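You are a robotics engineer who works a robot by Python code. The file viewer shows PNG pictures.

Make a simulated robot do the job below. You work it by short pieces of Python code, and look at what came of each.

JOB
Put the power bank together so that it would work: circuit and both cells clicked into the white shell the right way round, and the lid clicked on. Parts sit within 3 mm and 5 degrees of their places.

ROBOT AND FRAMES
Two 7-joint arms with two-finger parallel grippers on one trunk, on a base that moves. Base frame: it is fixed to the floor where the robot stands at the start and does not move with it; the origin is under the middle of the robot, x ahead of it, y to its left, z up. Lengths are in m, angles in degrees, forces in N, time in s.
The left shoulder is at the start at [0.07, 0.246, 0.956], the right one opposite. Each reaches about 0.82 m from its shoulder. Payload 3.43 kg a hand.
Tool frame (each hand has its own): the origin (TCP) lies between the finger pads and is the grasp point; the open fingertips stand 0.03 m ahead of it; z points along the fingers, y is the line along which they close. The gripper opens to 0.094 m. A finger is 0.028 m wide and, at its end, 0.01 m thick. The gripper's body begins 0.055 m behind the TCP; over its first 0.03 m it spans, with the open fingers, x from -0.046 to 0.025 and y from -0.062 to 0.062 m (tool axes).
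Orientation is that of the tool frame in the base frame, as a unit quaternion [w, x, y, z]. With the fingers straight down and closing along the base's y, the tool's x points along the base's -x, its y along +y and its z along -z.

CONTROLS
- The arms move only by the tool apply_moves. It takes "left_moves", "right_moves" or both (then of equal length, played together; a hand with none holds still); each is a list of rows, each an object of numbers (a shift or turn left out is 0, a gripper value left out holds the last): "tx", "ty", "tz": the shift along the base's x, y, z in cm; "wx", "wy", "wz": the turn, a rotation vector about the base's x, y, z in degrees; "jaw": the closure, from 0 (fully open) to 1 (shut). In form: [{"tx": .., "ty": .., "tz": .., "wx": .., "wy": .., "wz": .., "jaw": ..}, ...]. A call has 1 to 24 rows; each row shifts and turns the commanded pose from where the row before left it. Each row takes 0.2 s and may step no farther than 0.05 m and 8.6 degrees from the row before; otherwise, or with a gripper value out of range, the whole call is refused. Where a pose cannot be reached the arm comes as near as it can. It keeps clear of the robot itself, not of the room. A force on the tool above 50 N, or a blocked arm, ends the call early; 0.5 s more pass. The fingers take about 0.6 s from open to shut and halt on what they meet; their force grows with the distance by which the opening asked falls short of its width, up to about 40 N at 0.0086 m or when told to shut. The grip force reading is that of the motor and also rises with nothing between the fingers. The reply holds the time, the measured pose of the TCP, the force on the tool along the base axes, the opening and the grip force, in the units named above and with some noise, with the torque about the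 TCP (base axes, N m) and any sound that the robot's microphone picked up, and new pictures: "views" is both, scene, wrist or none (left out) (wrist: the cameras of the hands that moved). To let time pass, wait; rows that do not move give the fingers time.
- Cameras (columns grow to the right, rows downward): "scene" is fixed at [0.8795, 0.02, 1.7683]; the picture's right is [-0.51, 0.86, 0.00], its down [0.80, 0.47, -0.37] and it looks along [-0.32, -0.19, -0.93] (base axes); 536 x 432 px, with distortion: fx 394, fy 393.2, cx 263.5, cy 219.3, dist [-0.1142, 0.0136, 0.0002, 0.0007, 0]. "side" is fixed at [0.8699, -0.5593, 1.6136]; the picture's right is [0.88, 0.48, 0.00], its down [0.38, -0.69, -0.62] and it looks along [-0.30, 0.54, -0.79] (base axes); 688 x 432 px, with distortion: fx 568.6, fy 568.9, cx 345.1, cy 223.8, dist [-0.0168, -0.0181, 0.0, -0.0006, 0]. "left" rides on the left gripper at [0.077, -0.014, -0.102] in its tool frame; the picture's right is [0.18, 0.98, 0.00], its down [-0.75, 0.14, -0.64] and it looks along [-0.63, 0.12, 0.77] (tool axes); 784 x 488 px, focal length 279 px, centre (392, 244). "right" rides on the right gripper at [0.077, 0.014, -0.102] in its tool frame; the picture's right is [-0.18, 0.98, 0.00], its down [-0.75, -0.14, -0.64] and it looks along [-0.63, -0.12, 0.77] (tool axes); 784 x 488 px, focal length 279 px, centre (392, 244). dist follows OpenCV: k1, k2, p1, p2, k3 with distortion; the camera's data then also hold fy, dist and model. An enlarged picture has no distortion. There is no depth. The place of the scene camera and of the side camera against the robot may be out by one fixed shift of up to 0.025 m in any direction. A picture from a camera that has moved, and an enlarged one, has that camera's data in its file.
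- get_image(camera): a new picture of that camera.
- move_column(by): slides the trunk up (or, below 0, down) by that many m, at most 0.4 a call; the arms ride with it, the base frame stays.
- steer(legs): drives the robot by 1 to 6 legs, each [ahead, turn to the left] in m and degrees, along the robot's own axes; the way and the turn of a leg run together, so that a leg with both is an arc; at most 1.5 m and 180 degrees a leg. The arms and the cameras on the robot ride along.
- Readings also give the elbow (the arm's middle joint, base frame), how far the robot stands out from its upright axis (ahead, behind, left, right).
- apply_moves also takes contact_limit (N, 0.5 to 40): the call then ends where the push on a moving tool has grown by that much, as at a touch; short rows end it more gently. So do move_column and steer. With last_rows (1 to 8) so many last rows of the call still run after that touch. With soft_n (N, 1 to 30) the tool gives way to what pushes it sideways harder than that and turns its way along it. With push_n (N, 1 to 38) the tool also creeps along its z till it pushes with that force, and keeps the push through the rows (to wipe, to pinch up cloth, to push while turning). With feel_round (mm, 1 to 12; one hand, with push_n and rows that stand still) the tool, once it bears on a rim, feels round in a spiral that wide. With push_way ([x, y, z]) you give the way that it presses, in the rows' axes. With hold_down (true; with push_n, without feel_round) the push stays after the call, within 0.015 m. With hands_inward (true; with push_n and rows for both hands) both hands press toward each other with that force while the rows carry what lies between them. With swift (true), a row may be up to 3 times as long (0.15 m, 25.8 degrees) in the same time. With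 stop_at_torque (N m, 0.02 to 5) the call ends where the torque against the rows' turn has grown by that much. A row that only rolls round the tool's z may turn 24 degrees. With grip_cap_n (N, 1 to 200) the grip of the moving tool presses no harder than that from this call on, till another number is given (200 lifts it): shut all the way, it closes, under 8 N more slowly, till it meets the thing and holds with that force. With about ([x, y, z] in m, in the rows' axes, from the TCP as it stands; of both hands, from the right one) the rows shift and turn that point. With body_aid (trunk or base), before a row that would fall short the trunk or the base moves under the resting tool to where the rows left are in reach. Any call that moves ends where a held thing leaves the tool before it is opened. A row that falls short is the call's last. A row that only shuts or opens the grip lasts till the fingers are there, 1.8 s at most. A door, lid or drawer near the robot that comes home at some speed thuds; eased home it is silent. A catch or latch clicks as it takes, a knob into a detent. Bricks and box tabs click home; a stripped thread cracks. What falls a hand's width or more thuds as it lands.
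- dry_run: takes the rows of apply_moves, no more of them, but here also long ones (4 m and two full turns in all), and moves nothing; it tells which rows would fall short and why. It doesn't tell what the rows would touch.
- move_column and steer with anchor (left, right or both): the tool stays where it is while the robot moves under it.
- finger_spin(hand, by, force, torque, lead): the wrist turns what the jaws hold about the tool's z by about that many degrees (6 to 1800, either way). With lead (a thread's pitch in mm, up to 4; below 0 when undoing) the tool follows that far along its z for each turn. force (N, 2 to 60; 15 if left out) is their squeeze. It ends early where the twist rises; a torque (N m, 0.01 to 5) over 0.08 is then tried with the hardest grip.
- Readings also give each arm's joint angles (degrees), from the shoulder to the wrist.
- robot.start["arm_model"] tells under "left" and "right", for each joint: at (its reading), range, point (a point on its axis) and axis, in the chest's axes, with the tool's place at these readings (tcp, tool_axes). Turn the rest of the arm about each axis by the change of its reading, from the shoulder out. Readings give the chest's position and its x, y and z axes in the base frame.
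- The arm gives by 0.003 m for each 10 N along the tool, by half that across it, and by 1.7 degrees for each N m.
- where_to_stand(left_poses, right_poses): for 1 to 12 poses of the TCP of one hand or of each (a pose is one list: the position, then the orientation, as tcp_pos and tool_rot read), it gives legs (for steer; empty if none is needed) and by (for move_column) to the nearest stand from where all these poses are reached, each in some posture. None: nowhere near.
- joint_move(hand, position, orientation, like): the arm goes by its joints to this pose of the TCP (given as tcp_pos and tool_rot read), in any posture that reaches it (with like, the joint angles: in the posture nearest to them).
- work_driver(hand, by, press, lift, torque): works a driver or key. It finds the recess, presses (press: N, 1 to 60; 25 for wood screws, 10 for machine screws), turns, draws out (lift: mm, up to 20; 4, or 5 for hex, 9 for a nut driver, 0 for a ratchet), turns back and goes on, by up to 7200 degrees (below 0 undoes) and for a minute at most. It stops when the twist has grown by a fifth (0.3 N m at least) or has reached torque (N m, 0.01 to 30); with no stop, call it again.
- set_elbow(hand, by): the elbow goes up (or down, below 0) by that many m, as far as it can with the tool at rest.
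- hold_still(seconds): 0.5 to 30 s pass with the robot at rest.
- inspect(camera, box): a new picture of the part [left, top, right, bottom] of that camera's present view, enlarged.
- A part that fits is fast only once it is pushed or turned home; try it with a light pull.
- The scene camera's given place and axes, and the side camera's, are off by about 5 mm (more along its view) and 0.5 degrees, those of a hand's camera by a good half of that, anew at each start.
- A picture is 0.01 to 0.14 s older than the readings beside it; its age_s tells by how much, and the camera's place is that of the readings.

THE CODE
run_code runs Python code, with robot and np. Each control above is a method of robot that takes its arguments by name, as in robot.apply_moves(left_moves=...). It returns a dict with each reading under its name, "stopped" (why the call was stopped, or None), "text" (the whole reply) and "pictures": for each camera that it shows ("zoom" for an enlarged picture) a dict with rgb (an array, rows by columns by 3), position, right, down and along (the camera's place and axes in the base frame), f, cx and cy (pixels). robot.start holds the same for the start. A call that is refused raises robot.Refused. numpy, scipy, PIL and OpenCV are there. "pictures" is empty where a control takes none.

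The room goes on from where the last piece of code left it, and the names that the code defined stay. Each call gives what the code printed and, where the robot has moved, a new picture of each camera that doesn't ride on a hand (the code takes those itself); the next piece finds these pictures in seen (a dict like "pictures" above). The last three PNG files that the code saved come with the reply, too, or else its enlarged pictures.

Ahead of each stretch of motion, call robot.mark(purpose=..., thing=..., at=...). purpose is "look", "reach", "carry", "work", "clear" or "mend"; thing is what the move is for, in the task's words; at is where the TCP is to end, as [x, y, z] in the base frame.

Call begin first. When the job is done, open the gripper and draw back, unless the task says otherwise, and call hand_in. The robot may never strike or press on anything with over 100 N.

Request:
begin()

```text
The code runs in /workdir/runs/start0.
time: 0.0
left_tcp_pos: [0.5428, 0.0644, 1.1152]
left_tool_rot: [-0.001, -0.001, 1.0, 0.0]
left_force: [0.0, -0.2, 0.5]
left_wrist_torque: [0.02, -0.01, 0.01]
left_finger_gap: 0.0941
left_grip_force: 0.1
left_joint angles: [143.6, -10.2, 24.6, 33.6, 47.2, -140.5, 77.7]
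left_elbow: [0.2583, 0.1841, 1.1669]
right_tcp_pos: [0.366, -0.2153, 1.1962]
right_tool_rot: [-0.001, 0.001, 1.0, 0.0]
right_force: [-0.4, 0.4, 0.0]
right_wrist_torque: [-0.03, -0.02, 0.01]
right_finger_gap: 0.0943
right_grip_force: 0.1
right_joint angles: [169.6, 32.0, 52.7, 78.1, 42.6, -163.7, 112.6]
right_elbow: [0.1347, -0.3783, 1.2062]
trunk travel left (down, up): [-0.536, 0.304]
robot x, y, heading: [-0.0009, -0.0, 0.2]
stands out: [0.595, 0.272, 0.309, 0.46]
chest position: [-0.0002, 0.0003, 0.9558]
chest axes: [[1.0, 0.0, -0.0001], [0.0, 1.0, 0.0001], [0.0001, -0.0001, 1.0]]
at 0 s; pictures: scene, side
```

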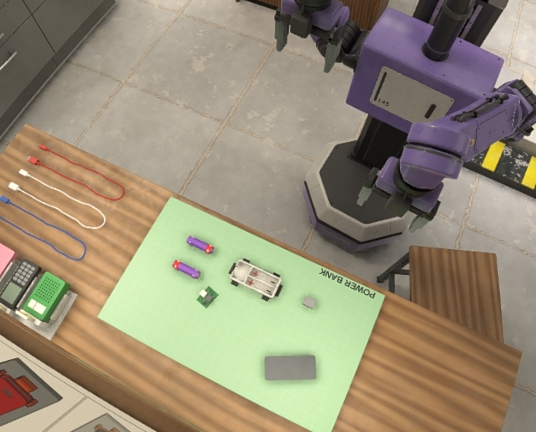

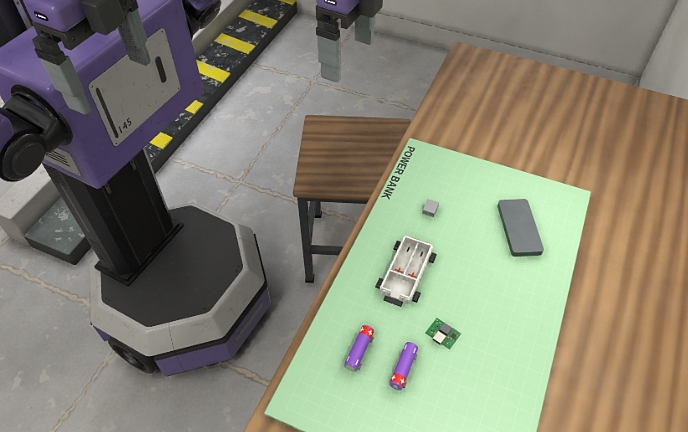

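```python
from PIL import Image
import cv2
print(robot.start.keys())
print(robot.start["arm_model"])
def save(p,name):
    Image.fromarray(np.asarray(p['rgb']).astype(np.uint8)).save(name)
Z={}
for n,cam,box in [('a','side',[360,220,460,320]),('b','side',[330,305,475,405]),('c','scene',[215,240,295,315])]:
    r=robot.inspect(camera=cam,box=box); p=r['pictures']['zoom']; Z[n]=p; save(p,n+'.png')
    print({k:(v if k!='rgb' else v.shape) for k,v in p.items()}); print(r['text'])
```

```text
dict_keys(['stopped', 'text', 'time', 'left_tcp_pos', 'left_tool_rot', 'left_force', 'left_wrist_torque', 'left_finger_gap', 'left_grip_force', 'left_joint angles', 'left_elbow', 'right_tcp_pos', 'right_tool_rot', 'right_force', 'right_wrist_torque', 'right_finger_gap', 'right_grip_force', 'right_joint angles', 'right_elbow', 'trunk travel left (down, up)', 'robot x, y, heading', 'stands out', 'chest position', 'chest axes', 'pictures', 'arm_model'])
{'left': {'at': [143.61, -10.2, 24.57, 33.58, 47.16, -140.51, 77.69], 'range': [[-66.0, 170.0], [-23.0, 147.0], [-147.0, 147.0], [2.0, 144.0], [-164.0, 164.0], [-164.0, 164.0], [-172.0, 172.0]], 'point': [[0.0699, 0.1772, 0.0001], [0.0699, 0.2464, 0.0001], [0.1206, 0.231, 0.0689], [0.2593, 0.183, 0.2117], [0.3447, 0.1502, 0.2747], [0.542, 0.0651, 0.3495], [0.542, 0.0651, 0.2945]], 'axis': [[0.0, -1.0, 0.0001], [-0.805, 0.0001, 0.5932], [-0.5839, 0.1771, -0.7923], [0.4303, 0.8951, -0.1171], [-0.8672, 0.3739, -0.3289], [-0.8462, -0.1856, 0.4995], [-0.0007, -0.0005, 1.0]], 'slides': [False, False, False, False, False, False, False], 'tcp': [0.5421, 0.0652, 0.1595], 'tool_axes': [[-1.0, -0.0009, -0.0007], [-0.0009, 1.0, 0.0005], [0.0007, 0.0005, -1.0]]}, 'right': {'at': [169.6, 31.97, 52.68, 78.09, 42.64, -163.69, 112.58], 'range': [[-66.0, 170.0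], [-23.0, 147.0], [-147.0, 147.0], [2.0, 144.0], [-164.0, 164.0], [-164.0, 164.0], [-172.0, 172.0]], 'point': [[0.0699, -0.177, 0.0001], [0.0699, -0.2462, 0.0001], [0.0832, -0.2922, 0.0726], [0.1341, -0.3795, 0.2507], [0.2082, -0.34, 0.3234], [0.365, -0.2147, 0.4304], [0.3651, -0.2147, 0.3754]], 'axis': [[0.0, -1.0, 0.0001], [0.9836, 0.0, -0.1804], [0.153, -0.5294, 0.8344], [-0.7243, 0.5143, 0.4592], [0.6894, 0.5508, 0.4705], [0.7997, 0.3335, -0.4992], [0.001, 0.0006, -1.0]], 'slides': [False, False, False, False, False, False, False], 'tcp': [0.3652, -0.2146, 0.2404], 'tool_axes': [[-1.0, -0.0008, -0.001], [-0.0008, 1.0, 0.0006], [0.001, 0.0006, -1.0]]}}
{'position': array([ 0.8699, -0.5593,  1.6136]), 'right': array([0.8773, 0.4799, 0.    ]), 'down': array([ 0.3782, -0.6913, -0.6158]), 'along': array([-0.2955,  0.5402, -0.7879]), 'f': 2460.9, 'cx': 62.6, 'cy': 16.2, 'age_s': 0.095, 'rgb': (433, 688, 3)}
4.33 times; it has an f, cx and cy of its own
{'position': array([ 0.8699, -0.5593,  1.6136]), 'right': array([0.8773, 0.4799, 0.    ]), 'down': array([ 0.3782, -0.6913, -0.6158]), 'along': array([-0.2955,  0.5402, -0.7879]), 'f': 2448.5, 'cx': 95.7, 'cy': -349.5, 'age_s': 0.095, 'rgb': (433, 688, 3)}
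4.31 times; it has an f, cx and cy of its own
{'position': array([0.8795, 0.02  , 1.7683]), 'right': array([-0.5095,  0.8605,  0.    ]), 'down': array([ 0.8002,  0.4738, -0.3677]), 'along': array([-0.3164, -0.1873, -0.93  ]), 'f': 2250.2, 'cx': 317.3, 'cy': -118.9, 'age_s': 0.074, 'rgb': (434, 536, 3)}
5.71 times; it has an f, cx and cy of its own
at 0 s; pictures: a.png, b.png, c.png
```

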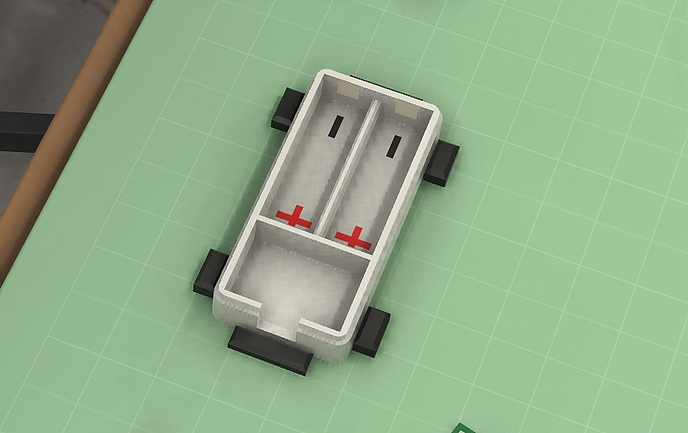

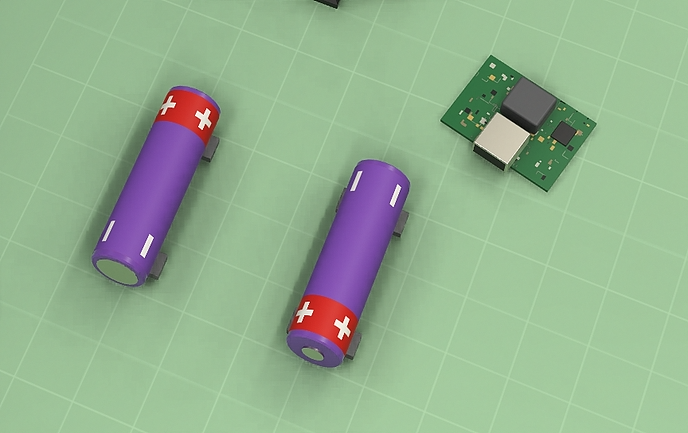

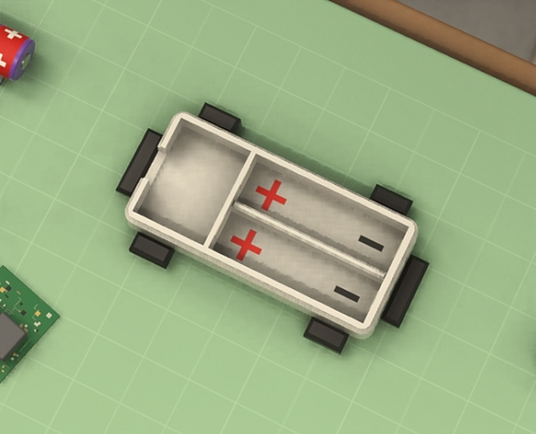

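```python
for n,cam,box in [('d','side',[470,185,570,270]),('e','scene',[255,335,325,400]),('f','scene',[165,230,235,310])]:
    r=robot.inspect(camera=cam,box=box); p=r['pictures']['zoom']; Z[n]=p; save(p,n+'.png')
    print({k:(v if k!='rgb' else v.shape) for k,v in p.items()}); print(r['text'])
```

```text
{'position': array([ 0.8699, -0.5593,  1.6136]), 'right': array([0.8773, 0.4799, 0.    ]), 'down': array([ 0.3782, -0.6913, -0.6158]), 'along': array([-0.2955,  0.5402, -0.7879]), 'f': 2889.1, 'cx': -547.6, 'cy': 197.5, 'age_s': 0.095, 'rgb': (433, 688, 3)}
5.08 times; it has an f, cx and cy of its own
{'position': array([0.8795, 0.02  , 1.7683]), 'right': array([-0.5095,  0.8605,  0.    ]), 'down': array([ 0.8002,  0.4738, -0.3677]), 'along': array([-0.3164, -0.1873, -0.93  ]), 'f': 2479.3, 'cx': 96.8, 'cy': -737.0, 'age_s': 0.074, 'rgb': (434, 536, 3)}
6.29 times; it has an f, cx and cy of its own
{'position': array([0.8795, 0.02  , 1.7683]), 'right': array([-0.5095,  0.8605,  0.    ]), 'down': array([ 0.8002,  0.4738, -0.3677]), 'along': array([-0.3164, -0.1873, -0.93  ]), 'f': 2098.5, 'cx': 610.0, 'cy': -57.1, 'age_s': 0.074, 'rgb': (434, 536, 3)}
5.33 times; it has an f, cx and cy of its own
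at 0 s; pictures: d.png, e.png, f.png
```

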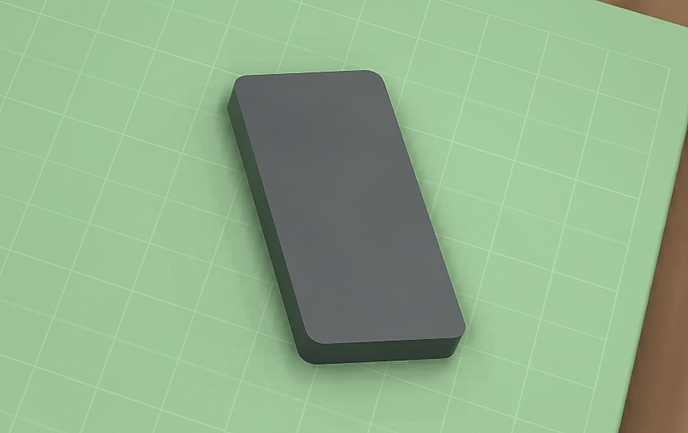

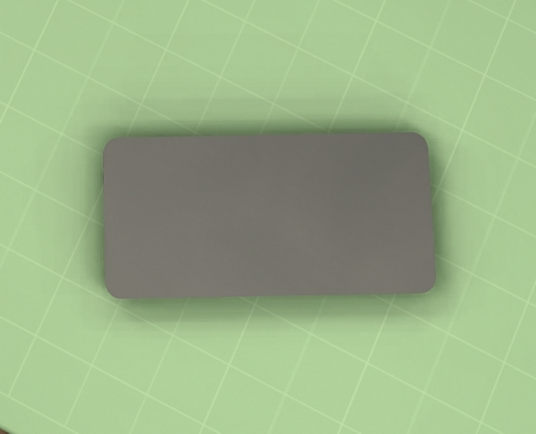

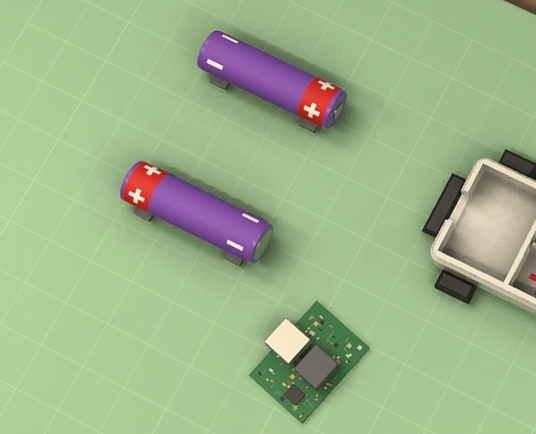

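```python
for cam in ['left','right']:
    r=robot.get_image(camera=cam); p=r['pictures'][cam]; Z[cam+'0']=p; save(p,cam+'.png')
    print({k:(v if k!='rgb' else v.shape) for k,v in p.items()})
for n,cam,box in [('g','side',[415,305,475,360])]:
    r=robot.inspect(camera=cam,box=box); p=r['pictures']['zoom']; Z[n]=p; save(p,n+'.png')
    print({k:(v if k!='rgb' else v.shape) for k,v in p.items()}); print(r['text'])
```

```text
{'position': array([0.4664, 0.0513, 1.218 ]), 'right': array([-1.852e-01,  9.827e-01,  7.000e-04]), 'down': array([0.7529, 0.1413, 0.6427]), 'along': array([ 0.6316,  0.1196, -0.766 ]), 'f': 278.7, 'cx': 392.0, 'cy': 244.0, 'age_s': 0.083, 'rgb': (488, 784, 3)}
{'position': array([ 0.2864, -0.2   ,  1.2978]), 'right': array([0.1833, 0.9831, 0.0012]), 'down': array([ 0.7531, -0.1412,  0.6426]), 'along': array([ 0.632 , -0.1169, -0.7662]), 'f': 278.7, 'cx': 392.0, 'cy': 244.0, 'age_s': 0.07, 'rgb': (488, 784, 3)}
{'position': array([ 0.8699, -0.5593,  1.6136]), 'right': array([0.8773, 0.4799, 0.    ]), 'down': array([ 0.3782, -0.6913, -0.6158]), 'along': array([-0.2955,  0.5402, -0.7879]), 'f': 4458.7, 'cx': -441.3, 'cy': -637.1, 'age_s': 0.095, 'rgb': (433, 688, 3)}
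7.84 times; it has an f, cx and cy of its own
at 0 s; pictures: left.png, right.png, g.png
```

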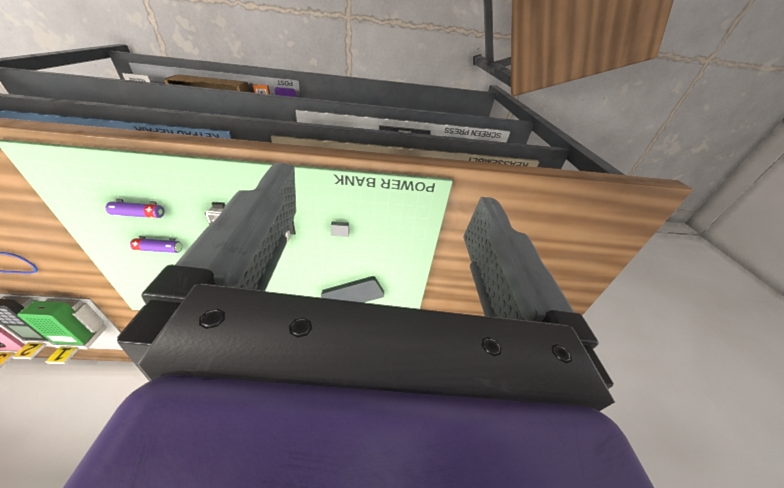

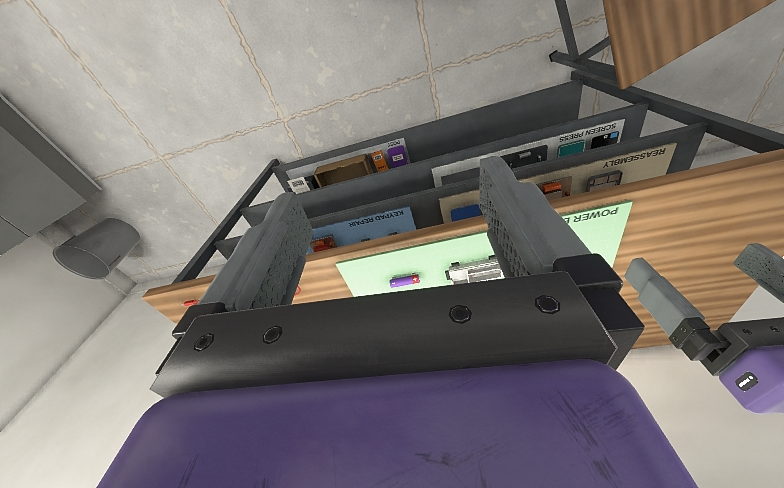

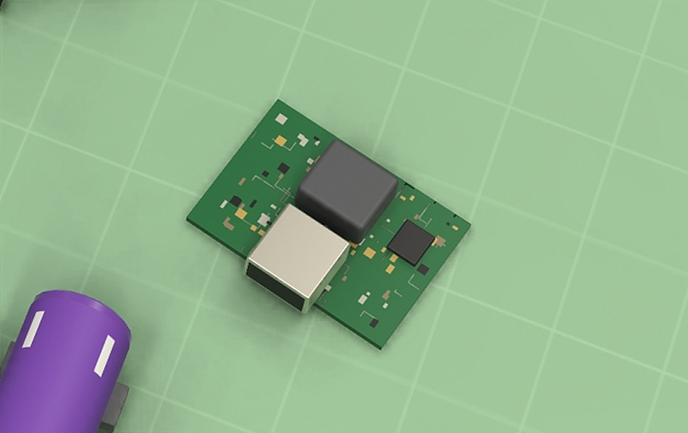

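```python
from scipy.spatial.transform import Rotation as Rot
np.set_printoptions(precision=4,suppress=True)
def ray(p,u,v):
    d=np.array(p['along'])+np.array(p['right'])*(u-p['cx'])/p['f']+np.array(p['down'])*(v-p['cy'])/p['f']
    return np.array(p['position'],float), d/np.linalg.norm(d)
def tri(*obs):
    A=np.zeros((3,3));b=np.zeros(3);R=[]
    for p,u,v in obs:
        o,d=ray(p,u,v);M=np.eye(3)-np.outer(d,d);A+=M;b+=M@o;R.append((o,M))
    x=np.linalg.solve(A,b)
    return x,[round(1000*np.linalg.norm(M@(x-o)),1) for o,M in R]
def onz(p,u,v,z):
    o,d=ray(p,u,v);return o+d*(z-o[2])/d[2]
def proj(p,x):
    q=np.array(x)-p['position'];z=q@p['along']
    return np.array([p['cx']+p['f']*(q@p['right'])/z,p['cy']+p['f']*(q@p['down'])/z]).T
for nm,o in {
 'plusA':[('a',294,217),('c',271,194)],'plusB':[('a',353,239),('c',246,245)],
 'minA':[('a',336,126),('c',371,243)],'minB':[('a',393,146),('c',346,293)],
 'wallA':[('a',258,216),('c',253,150)],'wallB':[('a',376,257),('c',207,249)],
 'pcb1':[('b',492,55),('f',317,301)],'pcb2':[('b',597,123),('f',370,348)],'pcb3':[('b',548,191),('f',303,423)],'pcb4':[('b',441,123),('f',250,376)],
 'pcb1b':[('b',492,55),('f',370,348)],'pcb2b':[('b',597,123),('f',303,423)],'pcb3b':[('b',548,191),('f',250,376)],'pcb4b':[('b',441,123),('f',317,301)],
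 'lid1':[('d',238,78),('e',424,137)],'lid2':[('d',379,73),('e',432,289)],'lid3':[('d',462,334),('e',110,293)],'lid4':[('d',311,340),('e',108,142)],
}.items():
    print(nm,*tri(*[(Z[a],u,v) for a,u,v in o]))
for n,cam,box in [('h','side',[405,185,455,230]),('i','scene',[285,280,335,325]),('j','left',[90,170,390,320])]:
    r=robot.inspect(camera=cam,box=box); p=r['pictures']['zoom']; Z[n]=p; save(p,n+'.png')
```

```text
plusA [ 0.7095 -0.104   0.8927] [np.float64(3.6), np.float64(3.6)]
plusB [ 0.7316 -0.102   0.892 ] [np.float64(3.3), np.float64(3.3)]
minA [ 0.7058 -0.0602  0.8909] [np.float64(3.5), np.float64(3.5)]
minB [ 0.7277 -0.0587  0.8912] [np.float64(3.3), np.float64(3.3)]
wallA [ 0.7008 -0.1174  0.9051] [np.float64(4.0), np.float64(4.0)]
wallB [ 0.7432 -0.1125  0.9041] [np.float64(3.8), np.float64(3.8)]
pcb1 [ 0.7938 -0.1714  0.9292] [np.float64(6.1), np.float64(6.1)]
pcb2 [ 0.812  -0.1522  0.8879] [np.float64(23.6), np.float64(23.6)]
pcb3 [ 0.8274 -0.1655  0.8497] [np.float64(1.2), np.float64(1.2)]
pcb4 [ 0.8083 -0.1858  0.9005] [np.float64(16.1), np.float64(16.1)]
pcb1b [ 0.7923 -0.1501  0.8913] [np.float64(3.6), np.float64(3.6)]
pcb2b [ 0.8322 -0.157   0.8917] [np.float64(3.5), np.float64(3.5)]
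pcb3b [ 0.8273 -0.1868  0.8912] [np.float64(3.5), np.float64(3.5)]
pcb4b [ 0.7872 -0.1804  0.8899] [np.float64(3.8), np.float64(3.8)]
lid1 [0.799  0.0965 0.8988] [np.float64(2.8), np.float64(2.8)]
lid2 [0.8387 0.1205 0.8988] [np.float64(2.7), np.float64(2.7)]
lid3 [0.8927 0.0313 0.8991] [np.float64(2.5), np.float64(2.5)]
lid4 [0.8533 0.0073 0.899 ] [np.float64(2.5), np.float64(2.5)]
at 0 s; pictures: h.png, i.png, j.png
```

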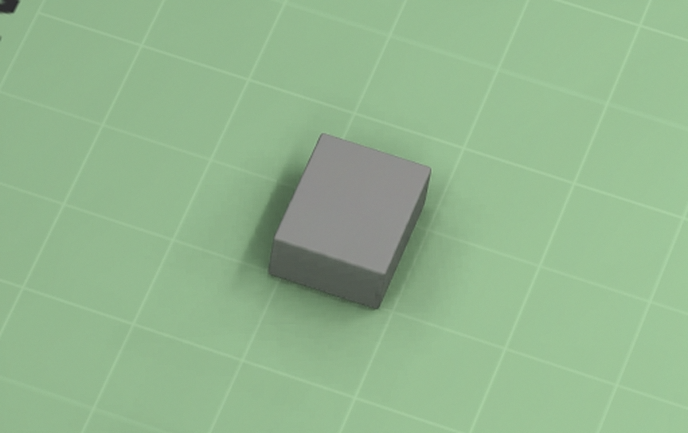

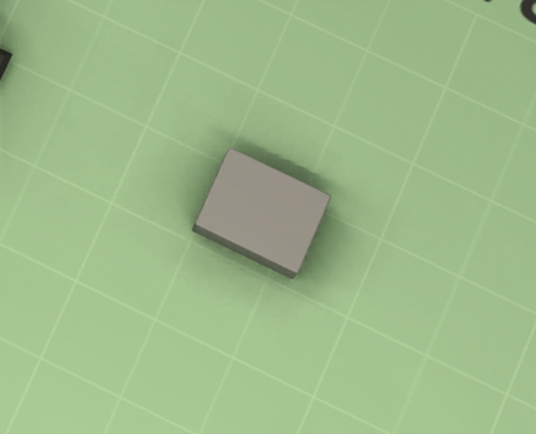

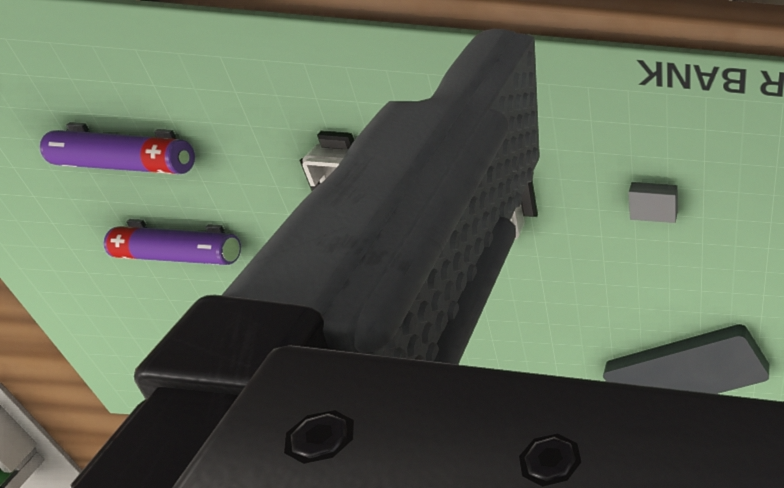

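```python
def zoom(cam,box,n=4):
    acc=None
    for i in range(n):
        p=robot.inspect(camera=cam,box=[int(round(b)) for b in box])['pictures']['zoom']
        a=np.asarray(p['rgb']).astype(float); acc=a if acc is None else acc+a
    p=dict(p);p['rgb']=acc/n;return p
def sv(p,name,gamma=1,scale=1):
    a=(255*(np.asarray(p['rgb'])/255.)**gamma).clip(0,255).astype(np.uint8)
    if scale!=1:a=cv2.resize(a,None,fx=scale,fy=scale,interpolation=cv2.INTER_CUBIC)
    Image.fromarray(a).save(name)
Z['k']=zoom('side',[500,232,556,267]);sv(Z['k'],'k.png',0.5)
Z['l']=zoom('side',[368,270,428,312]);sv(Z['l'],'l.png',1.3)
Z['m']=zoom('left',[310,262,400,312]);sv(Z['m'],'m.png',0.5)
print(robot.get_image(camera='scene')['text'])
```

```text
taken
at 0 s; pictures: k.png, l.png, m.png
```

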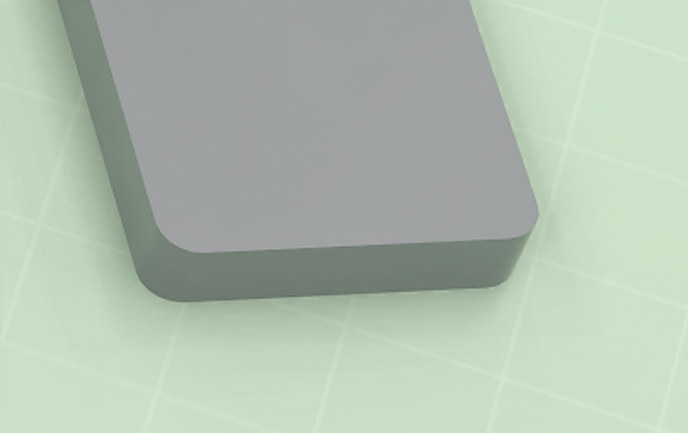

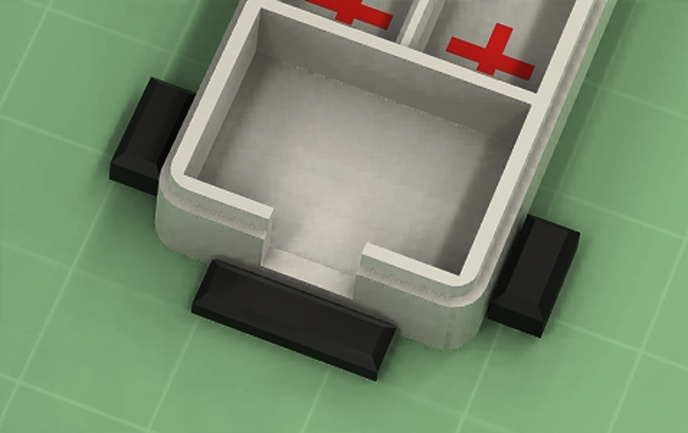

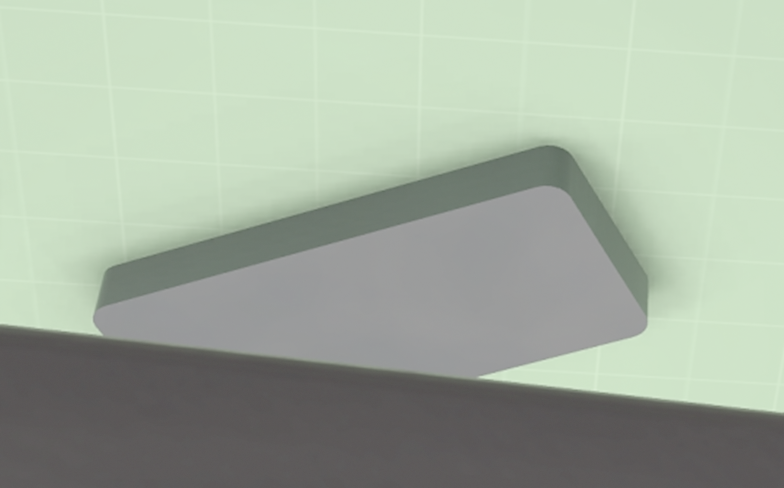

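```python
Z['fl_side']=zoom('side',[300,0,400,90]);sv(Z['fl_side'],'k.png',0.8)
Z['fr_side']=zoom('side',[20,10,170,125]);sv(Z['fr_side'],'l.png',0.8)
Z['fl_scene']=zoom('scene',[345,165,440,245]);sv(Z['fl_scene'],'m.png',0.8)
Z['fr_scene']=zoom('scene',[262,5,352,80])
```

```text
at 0 s; pictures: k.png, l.png, m.png
```

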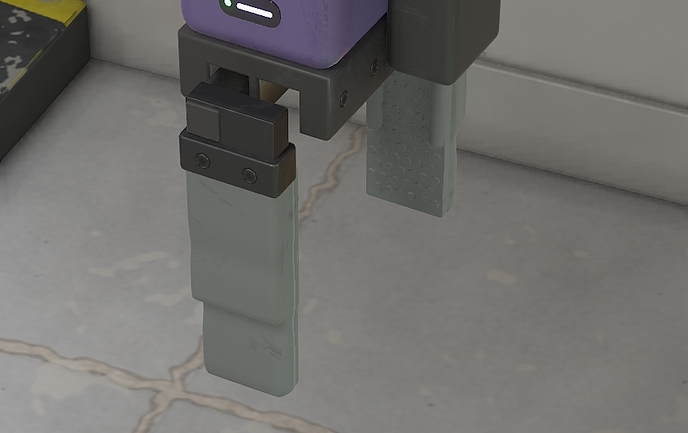

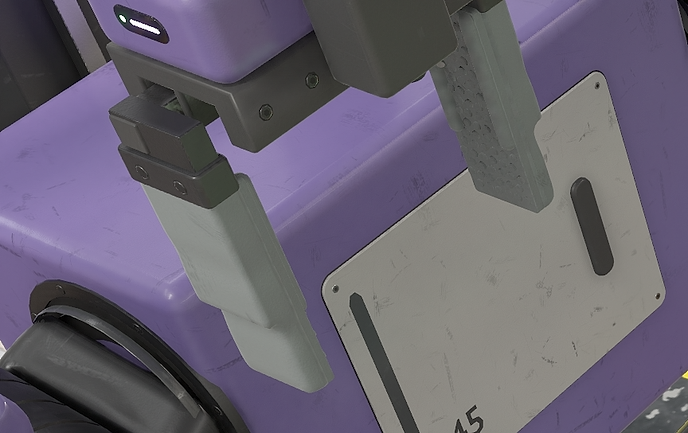

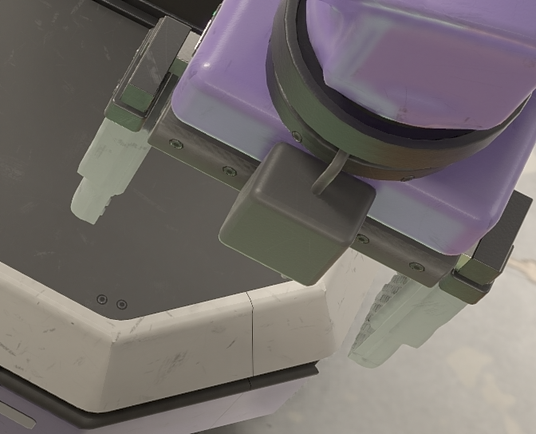

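```python
for cam in ['left','right']:
    P=[robot.get_image(camera=cam) for i in range(6)]
    print(P[0].keys())
    print(np.array([np.r_[p['pictures'][cam]['position'],p['pictures'][cam]['along']] for p in P]))
S=robot.start['pictures']
print({k:v for k,v in S['scene'].items() if k!='rgb'})
def und(p,u,v):
    K=np.array([[p['f'],0,p['cx']],[0,p['fy'],p['cy']],[0,0,1]])
    x=cv2.undistortPoints(np.array([[[u,v]]],float),K,np.array(p['dist'],float))[0,0]
    return p,x[0]*p['f']+p['cx'],x[1]*p['f']+p['cy']
for u,v in [(457,44),(410,125),(245,430)]: print('side edge',onz(*und(S['side'],u,v),0.885))
for u,v in [(25,125),(520,352)]: print('scene edge',onz(*und(S['scene'],u,v),0.885))
print('mat',tri(und(S['side'],410,138),und(S['scene'],385,294),(Z['left0'],451,180)))
print('mat',tri(und(S['side'],410,138),und(S['scene'],385,294)), tri((Z['right0'],632,200),(Z['left0'],451,180)))
print('mat',tri(und(S['side'],265,413),und(S['scene'],171,196)), tri((Z['right0'],335,263),(Z['left0'],0,141)))
print('stool',tri(und(S['side'],304,116),und(S['scene'],495,254)))
print('stool',tri(und(S['side'],295,192),und(S['scene'],411,246)))
for nm,o in {
 'c1+':[('b',204,120),('f',312,110)],'c1-':[('b',148,245),('f',214,65)],
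 'c2+':[('b',344,328),('f',136,195)],'c2-':[('b',396,195),('f',234,245)],
 'c2+b':[('b',304,312),('f',152,170)],'c2-b':[('b',356,180),('f',250,217)],
}.items():
    print(nm,*tri(*[(Z[a],u,v) for a,u,v in o]))
```

```text
dict_keys(['stopped', 'text', 'taken', 'pictures'])
[[ 0.4664  0.0513  1.218   0.6316  0.1196 -0.766 ]
 [ 0.4664  0.0513  1.218   0.6316  0.1196 -0.766 ]
 [ 0.4664  0.0513  1.218   0.6316  0.1196 -0.766 ]
 [ 0.4664  0.0513  1.218   0.6316  0.1196 -0.766 ]
 [ 0.4664  0.0513  1.218   0.6316  0.1196 -0.766 ]
 [ 0.4664  0.0513  1.218   0.6316  0.1196 -0.766 ]]
dict_keys(['stopped', 'text', 'taken', 'pictures'])
[[ 0.2864 -0.2     1.2978  0.632  -0.1169 -0.7662]
 [ 0.2864 -0.2     1.2978  0.632  -0.1169 -0.7662]
 [ 0.2864 -0.2     1.2978  0.632  -0.1169 -0.7662]
 [ 0.2864 -0.2     1.2978  0.632  -0.1169 -0.7662]
 [ 0.2864 -0.2     1.2978  0.632  -0.1169 -0.7662]
 [ 0.2864 -0.2     1.2978  0.632  -0.1169 -0.7662]]
{'position': array([0.8795, 0.02  , 1.7683]), 'right': array([-0.5095,  0.8605,  0.    ]), 'down': array([ 0.8002,  0.4738, -0.3677]), 'along': array([-0.3164, -0.1873, -0.93  ]), 'f': 394.0, 'cx': 263.5, 'cy': 219.3, 'fy': 393.2, 'dist': array([-0.1142,  0.0136,  0.0002,  0.0007,  0.    ]), 'model': 'radial', 'age_s': 0.074}
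side edge [0.5722 0.4906 0.885 ]
side edge [0.5906 0.2061 0.885 ]
side edge [ 0.6446 -0.4123  0.885 ]
scene edge [ 0.6754 -0.8843  0.885 ]
scene edge [0.5618 0.5033 0.885 ]
mat (array([0.6083, 0.1605, 0.9026]), [np.float64(4.0), np.float64(11.0), np.float64(7.8)])
mat (array([0.6014, 0.1724, 0.8876]), [np.float64(4.6), np.float64(4.6)]) (array([0.618 , 0.1639, 0.8767]), [np.float64(5.4), np.float64(5.4)])
mat (array([ 0.6506, -0.3833,  0.8922]), [np.float64(6.0), np.float64(6.0)]) (array([ 0.6722, -0.3951,  0.8729]), [np.float64(4.6), np.float64(4.6)])
stool (array([0.1228, 0.5435, 0.4514]), [np.float64(1.2), np.float64(1.2)])
stool (array([0.2678, 0.2543, 0.4726]), [np.float64(4.9), np.float64(4.9)])
c1+ [ 0.7217 -0.224   0.9059] [np.float64(4.2), np.float64(4.2)]
c1- [ 0.7265 -0.271   0.9078] [np.float64(4.1), np.float64(4.1)]
c2+ [ 0.7908 -0.2665  0.9084] [np.float64(4.1), np.float64(4.1)]
c2- [ 0.787  -0.2192  0.9076] [np.float64(3.7), np.float64(3.7)]
c2+b [ 0.7781 -0.2673  0.9073] [np.float64(3.9), np.float64(3.9)]
c2-b [ 0.7737 -0.2203  0.9071] [np.float64(3.8), np.float64(3.8)]
at 0 s; pictures: none, as the robot has not moved
```

```python
Z['rz']=zoom('right',[380,235,520,310]);sv(Z['rz'],'k.png',1)
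Z['st_side']=zoom('side',[80,180,360,390]);sv(Z['st_side'],'l.png',0.8)
Z['st_scene']=zoom('scene',[290,130,510,350]);sv(Z['st_scene'],'m.png',0.8)
```

```text
at 0 s; pictures: k.png, l.png, m.png
```

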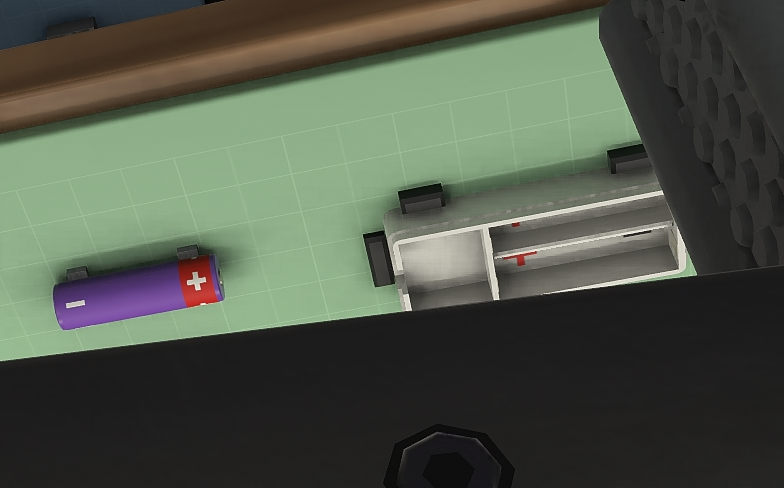

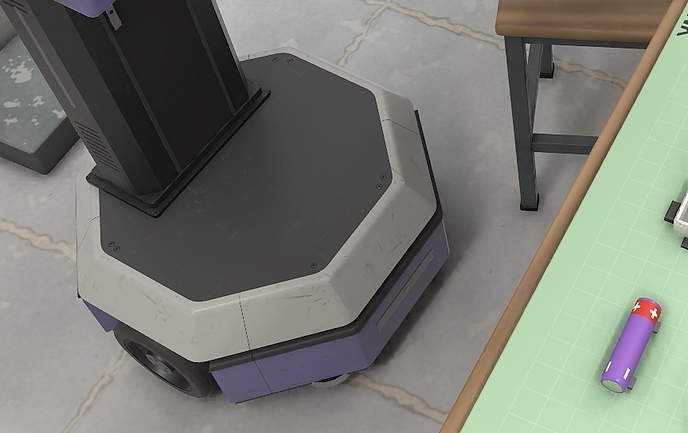

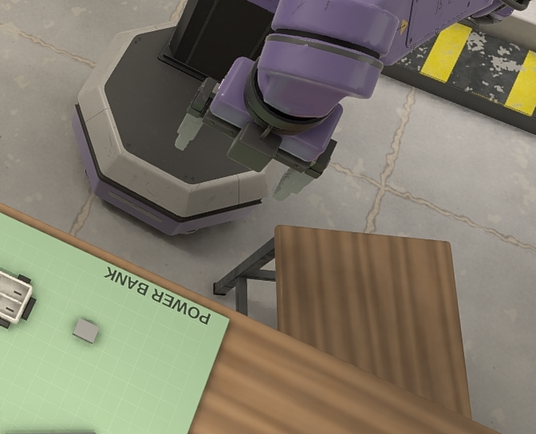

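```python
Z['lz1']=zoom('left',[95,185,225,265]);sv(Z['lz1'],'k.png',1)
Z['lz2']=zoom('left',[320,160,460,245]);sv(Z['lz2'],'l.png',1)
sv(Z['fr_scene'],'m.png',0.8)
```

```text
at 0 s; pictures: k.png, l.png, m.png
```

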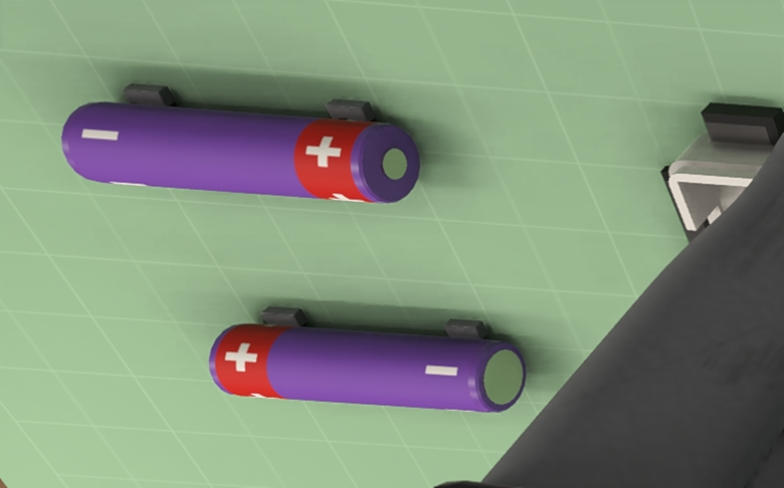

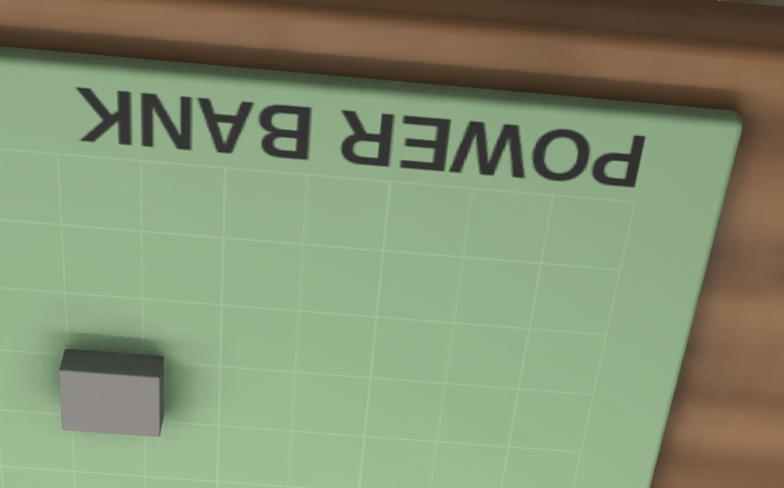

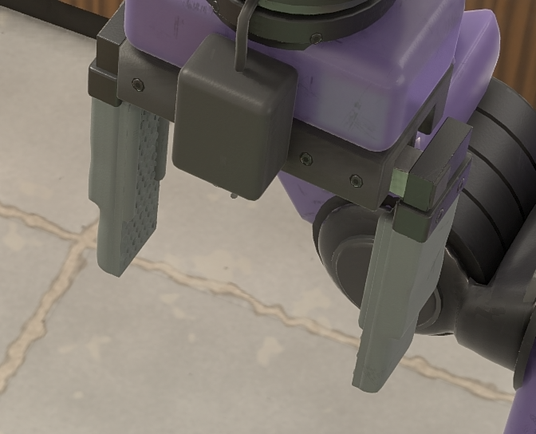

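```python
from scipy.optimize import least_squares
def Rq(q): return Rot.from_quat([q[1],q[2],q[3],q[0]]).as_matrix()
def pose(r,h): return np.array(r[h+'_tcp_pos'],float),Rq(r[h+'_tool_rot'])
ST=robot.start
POSE={'L0':pose(ST,'left'),'R0':pose(ST,'right')}
for k,p in Z.items():
    o=p['position']
    p['cam']='side' if abs(o[2]-1.6136)<1e-3 else 'scene' if abs(o[2]-1.7683)<1e-3 else 'left' if o[1]>0 else 'right'
    p['pose']={'left':'L0','right':'R0'}.get(p['cam'])
Z['Sside']=dict(S['side'],cam='side',pose=None);Z['Sscene']=dict(S['scene'],cam='scene',pose=None)
def U(n,u,v): return (n,)+und(Z[n],u,v)[1:]
W={'plusA':[('a',294,217),('c',271,194)],'plusB':[('a',353,239),('c',246,245)],
 'minA':[('a',336,126),('c',371,243)],'minB':[('a',393,146),('c',346,293)],
 'pcb1':[('b',492,55),('f',370,348),('g',278,99)],'pcb2':[('b',597,123),('f',303,423),('g',471,222)],'pcb3':[('b',548,189),('f',250,376),('g',382,344)],'pcb4':[('b',441,121),('f',317,301),('g',187,217)],
 'c1+':[('b',204,120),('f',312,110)],'c1-':[('b',148,245),('f',214,65)],
 'c1+b':[('b',167,104),('f',327,85),('lz1',323,151),('rz',196,281)],'c1-b':[('b',108,231),('f',230,39),('lz1',100,134),('rz',75,304)],
 'c2+':[('b',344,328),('f',136,195)],'c2-':[('b',396,195),('f',234,245)],
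 'c2+b':[('b',304,312),('f',152,170),('lz1',241,357)],'c2-b':[('b',356,180),('f',250,217),('lz1',441,370)],
 'g1':[('h',323,134),('i',330,196),('lz2',163,376)],'g2':[('h',431,168),('i',297,271),('lz2',160,436)],'g3':[('h',386,274),('i',195,224),('lz2',63,430)],'g4':[('h',275,237),('i',230,149),('lz2',60,370)],
 'mat1':[U('Sside',410,138),('st_scene',229,318),('lz2',743,121)],
}
TP=[] # (image,u,v,posekey,name)
for n,k,L in [('fr_scene','R0',[(137,85,'s0'),(306,159,'s2'),(356,180,'s3'),(119,277,'t--'),(156,229,'t+-')]),
 ('fl_scene','L0',[(176,144,'s0'),(229,171,'s1'),(362,239,'s2'),(417,267,'s3')]),
 ('fl_side','L0',[(344,99,'s0'),(374,68,'s1'),(367,194,'t++'),(441,217,'t-+')]),
 ('fr_side','R0',[(265,112,'s0'),(311,80,'s1'),(474,189,'t++'),(538,213,'t-+')]),
 ('left0','L0',[(212,318,'b0'),(301,327,'b1'),(491,346,'b2'),(562,353,'b3')]),
 ('right0','R0',[(204,342,'b0'),(273,335,'b1'),(460,313,'b2'),(547,303,'b3')])]:
    for u,v,nm in L: TP.append((n,u,v,k,nm))
GAP={'L0':0.094,'R0':0.094}
def toolpt(nm,t,k):
    a,b,c,d,w,tz,c2=t
    if nm[0] in 'sb': return np.array([-c if nm[0]=='s' else c+c2,[-a,-b,b,a][int(nm[1])],-d])
    return np.array([w if nm[1]=='+' else -w,GAP[k]/2*(1 if nm[2]=='+' else -1),tz])
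CI={'scene':0,'side':1,'left':2,'right':3}
def corr(p,X):
    c=X['cam'][CI[p['cam']]];q=dict(p)
    if p['pose'] is None:
        dR=Rot.from_rotvec(c[3:]).as_matrix();q['position']=p['position']+c[:3]+X['shift']
    else:
        t,R=POSE[p['pose']];e=X['pe'].get(p['pose'],np.zeros(6));E=Rot.from_rotvec(e[3:]).as_matrix()
        dR=E@Rot.from_rotvec(R@c[3:]).as_matrix();q['position']=t+e[:3]+E@(p['position']-t+R@c[:3])
    for k in ('right','down','along'):q[k]=dR@p[k]
    return q
def bundle(verbose=True):
    names=list(W);pk=list(POSE)
    x0=np.r_[np.zeros(27),[0.045,0.025,0.02,0.06,0.012,0.03,0],np.zeros(6*len(pk)),np.concatenate([tri(*[(Z[a],u,v) for a,u,v in W[n]])[0] for n in names])]
    def un(x):
        o=34+6*len(pk)
        return dict(cam=x[:24].reshape(4,6),shift=x[24:27],t=x[27:34],pe=dict(zip(pk,x[34:o].reshape(-1,6))),P=dict(zip(names,x[o:].reshape(-1,3))))
    used={a for n in names for a,_,_ in W[n]}|{o[0] for o in TP}
    def res(x,show=False):
        X=un(x);C={a:corr(Z[a],X) for a in used};r=[]
        for n in names:
            for a,u,v in W[n]:
                e=(proj(C[a],X['P'][n])-[u,v]);r+=list(e/1.0)
                if show and np.linalg.norm(e)>2:print(n,a,e)
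        for a,u,v,k,nm in TP:
            t,R=POSE[k];pe=X['pe'][k]
            e=proj(C[a],t+pe[:3]+Rot.from_rotvec(pe[3:]).as_matrix()@R@toolpt(nm,X['t'],k))-[u,v];r+=list(e/(1.0 if nm[0]!='t' else 2))
            if show and np.linalg.norm(e)>2:print(nm,a,e)
        for i in range(4):
            s=1 if i<2 else .6
            r+=list(X['cam'][i,:3]/(0.005*s))+list(X['cam'][i,3:]/(np.radians(.4)*s))
        r+=list(X['shift']/0.015)+[(X['t'][5]-0.03)/0.0005,X['t'][6]/0.0003]
        for k in pk:r+=list(X['pe'][k][:3]/0.0003)+list(X['pe'][k][3:]/0.001)
        return np.array(r)
    s=least_squares(res,x0,x_scale=0.001,loss='soft_l1',f_scale=2)
    X=un(s.x)
    if verbose:
        res(s.x,True);print('cost',s.cost,len(s.fun)-len(x0));print(np.c_[X['cam'][:,:3]*1000,np.degrees(X['cam'][:,3:])],X['shift'],X['t'])
    return X
X=bundle()
for n,v in X['P'].items():print(n,v)
def C(n):return corr(Z[n],X)
print('leg',tri((C('st_side'),529,207),(C('st_scene'),219,290)))
print('seat',tri((C('st_side'),497,24),(C('st_scene'),276,226)))
print('base',tri((C('st_side'),441,213),(C('st_scene'),180,226)),tri((C('st_side'),356,328),(C('st_scene'),96,174)))
```

```text
cost 18.508153414439576 96
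[[ 1.441  -2.5584 -3.7132  0.3665 -0.3061  0.2862]
 [-0.0449  1.2726  2.3971  0.0061 -0.0412 -0.0361]
 [ 1.4186  1.1917  4.6963  0.014   0.1838  0.2121]
 [-4.3726  1.5272  1.5624  0.0802 -0.006   0.4014]] [ 0.0137 -0.0118 -0.011 ] [0.0395 0.0217 0.0235 0.0636 0.0136 0.0298 0.0001]
plusA [ 0.7271 -0.1131  0.8814]
plusB [ 0.7491 -0.111   0.8807]
minA [ 0.7234 -0.0695  0.8802]
minB [ 0.7452 -0.0679  0.8804]
pcb1 [ 0.8097 -0.1586  0.8789]
pcb2 [ 0.8498 -0.1653  0.8793]
pcb3 [ 0.8447 -0.1948  0.879 ]
pcb4 [ 0.8046 -0.1885  0.8786]
c1+ [ 0.7394 -0.2327  0.8932]
c1- [ 0.7441 -0.2796  0.8945]
c1+b [ 0.7266 -0.2335  0.8937]
c1-b [ 0.7309 -0.2809  0.8934]
c2+ [ 0.8085 -0.2749  0.8945]
c2- [ 0.8045 -0.2276  0.8946]
c2+b [ 0.7957 -0.2758  0.8935]
c2-b [ 0.7912 -0.2286  0.8936]
g1 [0.7105 0.0347 0.8868]
g2 [0.7299 0.036  0.8875]
g3 [0.7324 0.0106 0.8875]
g4 [0.7128 0.009  0.8875]
mat1 [0.619  0.1628 0.8766]
leg (array([ 0.2877,  0.2727, -0.0182]), [np.float64(0.4), np.float64(0.4)])
seat (array([0.2896, 0.2391, 0.4684]), [np.float64(2.0), np.float64(2.0)])
base (array([0.2557, 0.1069, 0.1659]), [np.float64(5.9), np.float64(5.9)]) (array([ 0.2655, -0.1127,  0.2051]), [np.float64(1.1), np.float64(1.1)])
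at 0 s; pictures: none, as the robot has not moved
```

```python
AM=ST['arm_model']
def fk(h,q,allp=False):
    m=AM[h];R=np.eye(3);t=np.zeros(3);pts=[]
    for i in range(7):
        a=np.array(m['axis'][i]);a=a/np.linalg.norm(a);p=np.array(m['point'][i])
        pts.append(R@p+t)
        Ri=Rot.from_rotvec(a*np.radians(q[i]-m['at'][i])).as_matrix()
        t=t+R@(p-Ri@p);R=R@Ri
    o=(R@np.array(m['tcp'])+t,R@np.array(m['tool_axes']).T)
    return o+(np.array(pts),) if allp else o
RD=np.diag([-1.,1,-1])
def Rz(d):return Rot.from_euler('z',d,degrees=True).as_matrix()
def down(yaw):return Rz(yaw)@RD
def quat(R):
    q=Rot.from_matrix(R).as_quat();return [float(q[3]),float(q[0]),float(q[1]),float(q[2])]
def ik(h,p,R,base,q0,w=0.0003):
    bx,by,bh,bz=base;B=Rz(bh);pc=B.T@(np.array(p)-[bx,by,bz]);Rc=B.T@R
    rg=np.array(AM[h]['range']);rg=rg.copy();rg[6]=[-500,500]
    def f(q):
        t,Rr=fk(h,q);return np.r_[(t-pc)*100,Rot.from_matrix(Rr@Rc.T).as_rotvec()*20,w*(q-q0)[:6]]
    s=least_squares(f,np.clip(q0,rg[:,0]+.1,rg[:,1]-.1),bounds=(rg[:,0],rg[:,1]))
    return s.x,np.linalg.norm(s.fun[:6]),B@fk(h,s.x,True)[2][3]+[bx,by,bz]
T={'pcb':[0.827,-0.177,0.912],'shell':[0.737,-0.10,0.92],'shellup':[0.737,-0.10,1.0],'c1':[0.735,-0.257,0.912],'c2':[0.80,-0.252,0.912],'lid':[0.863,0.055,0.91]}
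for base in [(0.2,-0.09,0,0.956),(0.25,-0.1,0,0.956),(0.25,-0.1,0,1.1)]:
  for h in ['left','right']:
    print(base,h)
    for n,p in T.items():
        q,e,el=ik(h,p,down(5),base,np.array(AM[h]['at']));print('  ',n,q.round(0),round(e,2),el.round(2))
for h in ['left','right']:
    print(robot.where_to_stand(**{h+'_poses':[p+quat(down(y)) for p in T.values() for y in (-85,95)]})['text'])
```

```text
(0.2, -0.09, 0, 0.956) left
   pcb [ 105.  -23.   90.   13.  -41. -119.   82.] 2.83 [0.52 0.02 1.02]
   shell [148. -23.  16.  67.  37. -90.  55.] 0.0 [0.43 0.04 1.16]
   shellup [ 148.  -19.   19.   55.   39. -107.   66.] 0.0 [0.44 0.05 1.17]
   c1 [ 108.  -23.   90.   32.  -35. -120.  101.] 1.67 [0.51 0.02 1.03]
   c2 [ 106.  -23.   90.   24.  -43. -112.   90.] 4.56 [0.52 0.02 1.03]
   lid [ 119.   -8.    8.   29.   32. -109.   51.] 0.0 [0.53 0.11 1.07]
(0.2, -0.09, 0, 0.956) right
   pcb [ 126.   -2.   34.   46.    6. -102.   52.] 0.0 [ 0.52 -0.31  1.11]
   shell [139.  -2.  41.  70.   3. -92.  63.] 0.0 [ 0.48 -0.3   1.16]
   shellup [ 141.   -3.   44.   59.   11. -109.   68.] 0.0 [ 0.47 -0.3   1.17]
   c1 [140.  26.  43.  87. -16. -94.  61.] 0.0 [ 0.46 -0.44  1.15]
   c2 [134.  13.  36.  66.  -5. -96.  50.] 0.0 [ 0.49 -0.38  1.14]
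   lid [ 104.  -23.   90.   17.  -49. -105.   69.] 7.21 [ 0.52 -0.2   1.02]
(0.25, -0.1, 0, 0.956) left
   pcb [ 121.  -23.   36.   29.   16. -111.   78.] 0.0 [0.56 0.02 1.07]
   shell [160. -23.  19.  83.  39. -84.  50.] 0.0 [0.44 0.02 1.19]
   shellup [161. -19.  21.  73.  40. -99.  60.] 0.0 [0.43 0.04 1.2 ]
   c1 [ 128.  -23.   56.   47.    1. -104.   93.] 0.0 [0.53 0.01 1.1 ]
   c2 [ 107.  -23.   90.   28.  -36. -121.   99.] 1.55 [0.56 0.01 1.03]
   lid [138.  -9.   3.  61.  32. -92.  39.] 0.0 [0.53 0.1  1.15]
(0.25, -0.1, 0, 0.956) right
   pcb [135.   4.  38.  67.  -1. -93.  56.] 0.0 [ 0.54 -0.35  1.15]
   shell [145.   1.  45.  83.   0. -87.  67.] 0.0 [ 0.5  -0.33  1.18]
   shellup [ 148.    1.   48.   73.    8. -103.   72.] 0.0 [ 0.49 -0.33  1.19]
   c1 [142.  33.  50. 100. -21. -95.  71.] 0.0 [ 0.49 -0.49  1.14]
   c2 [139.  20.  41.  82. -12. -93.  58.] 0.0 [ 0.52 -0.43  1.15]
   lid [ 105.  -23.   90.   22.  -44. -111.   77.] 4.88 [ 0.57 -0.21  1.02]
(0.25, -0.1, 0, 1.1) left
   pcb [115. -23.  29.  44.   6. -84.  68.] 0.0 [0.57 0.02 1.18]
   shell [146. -23.  21.  90.  23. -59.  46.] 0.0 [0.49 0.02 1.3 ]
   shellup [155. -23.  20.  88.  32. -72.  48.] 0.0 [0.46 0.02 1.33]
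   c1 [116. -23.  51.  56. -15. -82.  89.] 0.0 [0.56 0.01 1.2 ]
   c2 [  90.  -23.   90.   31.  -55. -108.   94.] 0.48 [0.57 0.01 1.1 ]
   lid [127. -15.  -4.  68.  34. -70.  26.] 0.0 [0.56 0.07 1.25]
(0.25, -0.1, 0, 1.1) right
   pcb [126.  -0.  29.  74.  -8. -69.  47.] 0.0 [ 0.57 -0.33  1.25]
   shell [140. -11.  31.  90.   1. -60.  51.] 0.0 [ 0.52 -0.27  1.3 ]
   shellup [142.  -2.  40.  88.  -4. -75.  62.] 0.0 [ 0.51 -0.32  1.32]
   c1 [127.  34.  47. 106. -43. -76.  71.] 0.0 [ 0.53 -0.49  1.23]
   c2 [129.  18.  34.  89. -25. -69.  52.] 0.0 [ 0.55 -0.42  1.26]
   lid [ 90. -23.  90.  24. -60. -99.  73.] 3.84 [ 0.57 -0.21  1.1 ]
legs: [[0.0, -31.0], [0.4373, 0.0], [0.0, 31.0]]
by: 0.0
legs: [[0.0, -14.0], [0.3092, 0.0], [0.0, 44.0]]
by: 0.0
at 0 s; pictures: scene, side
```

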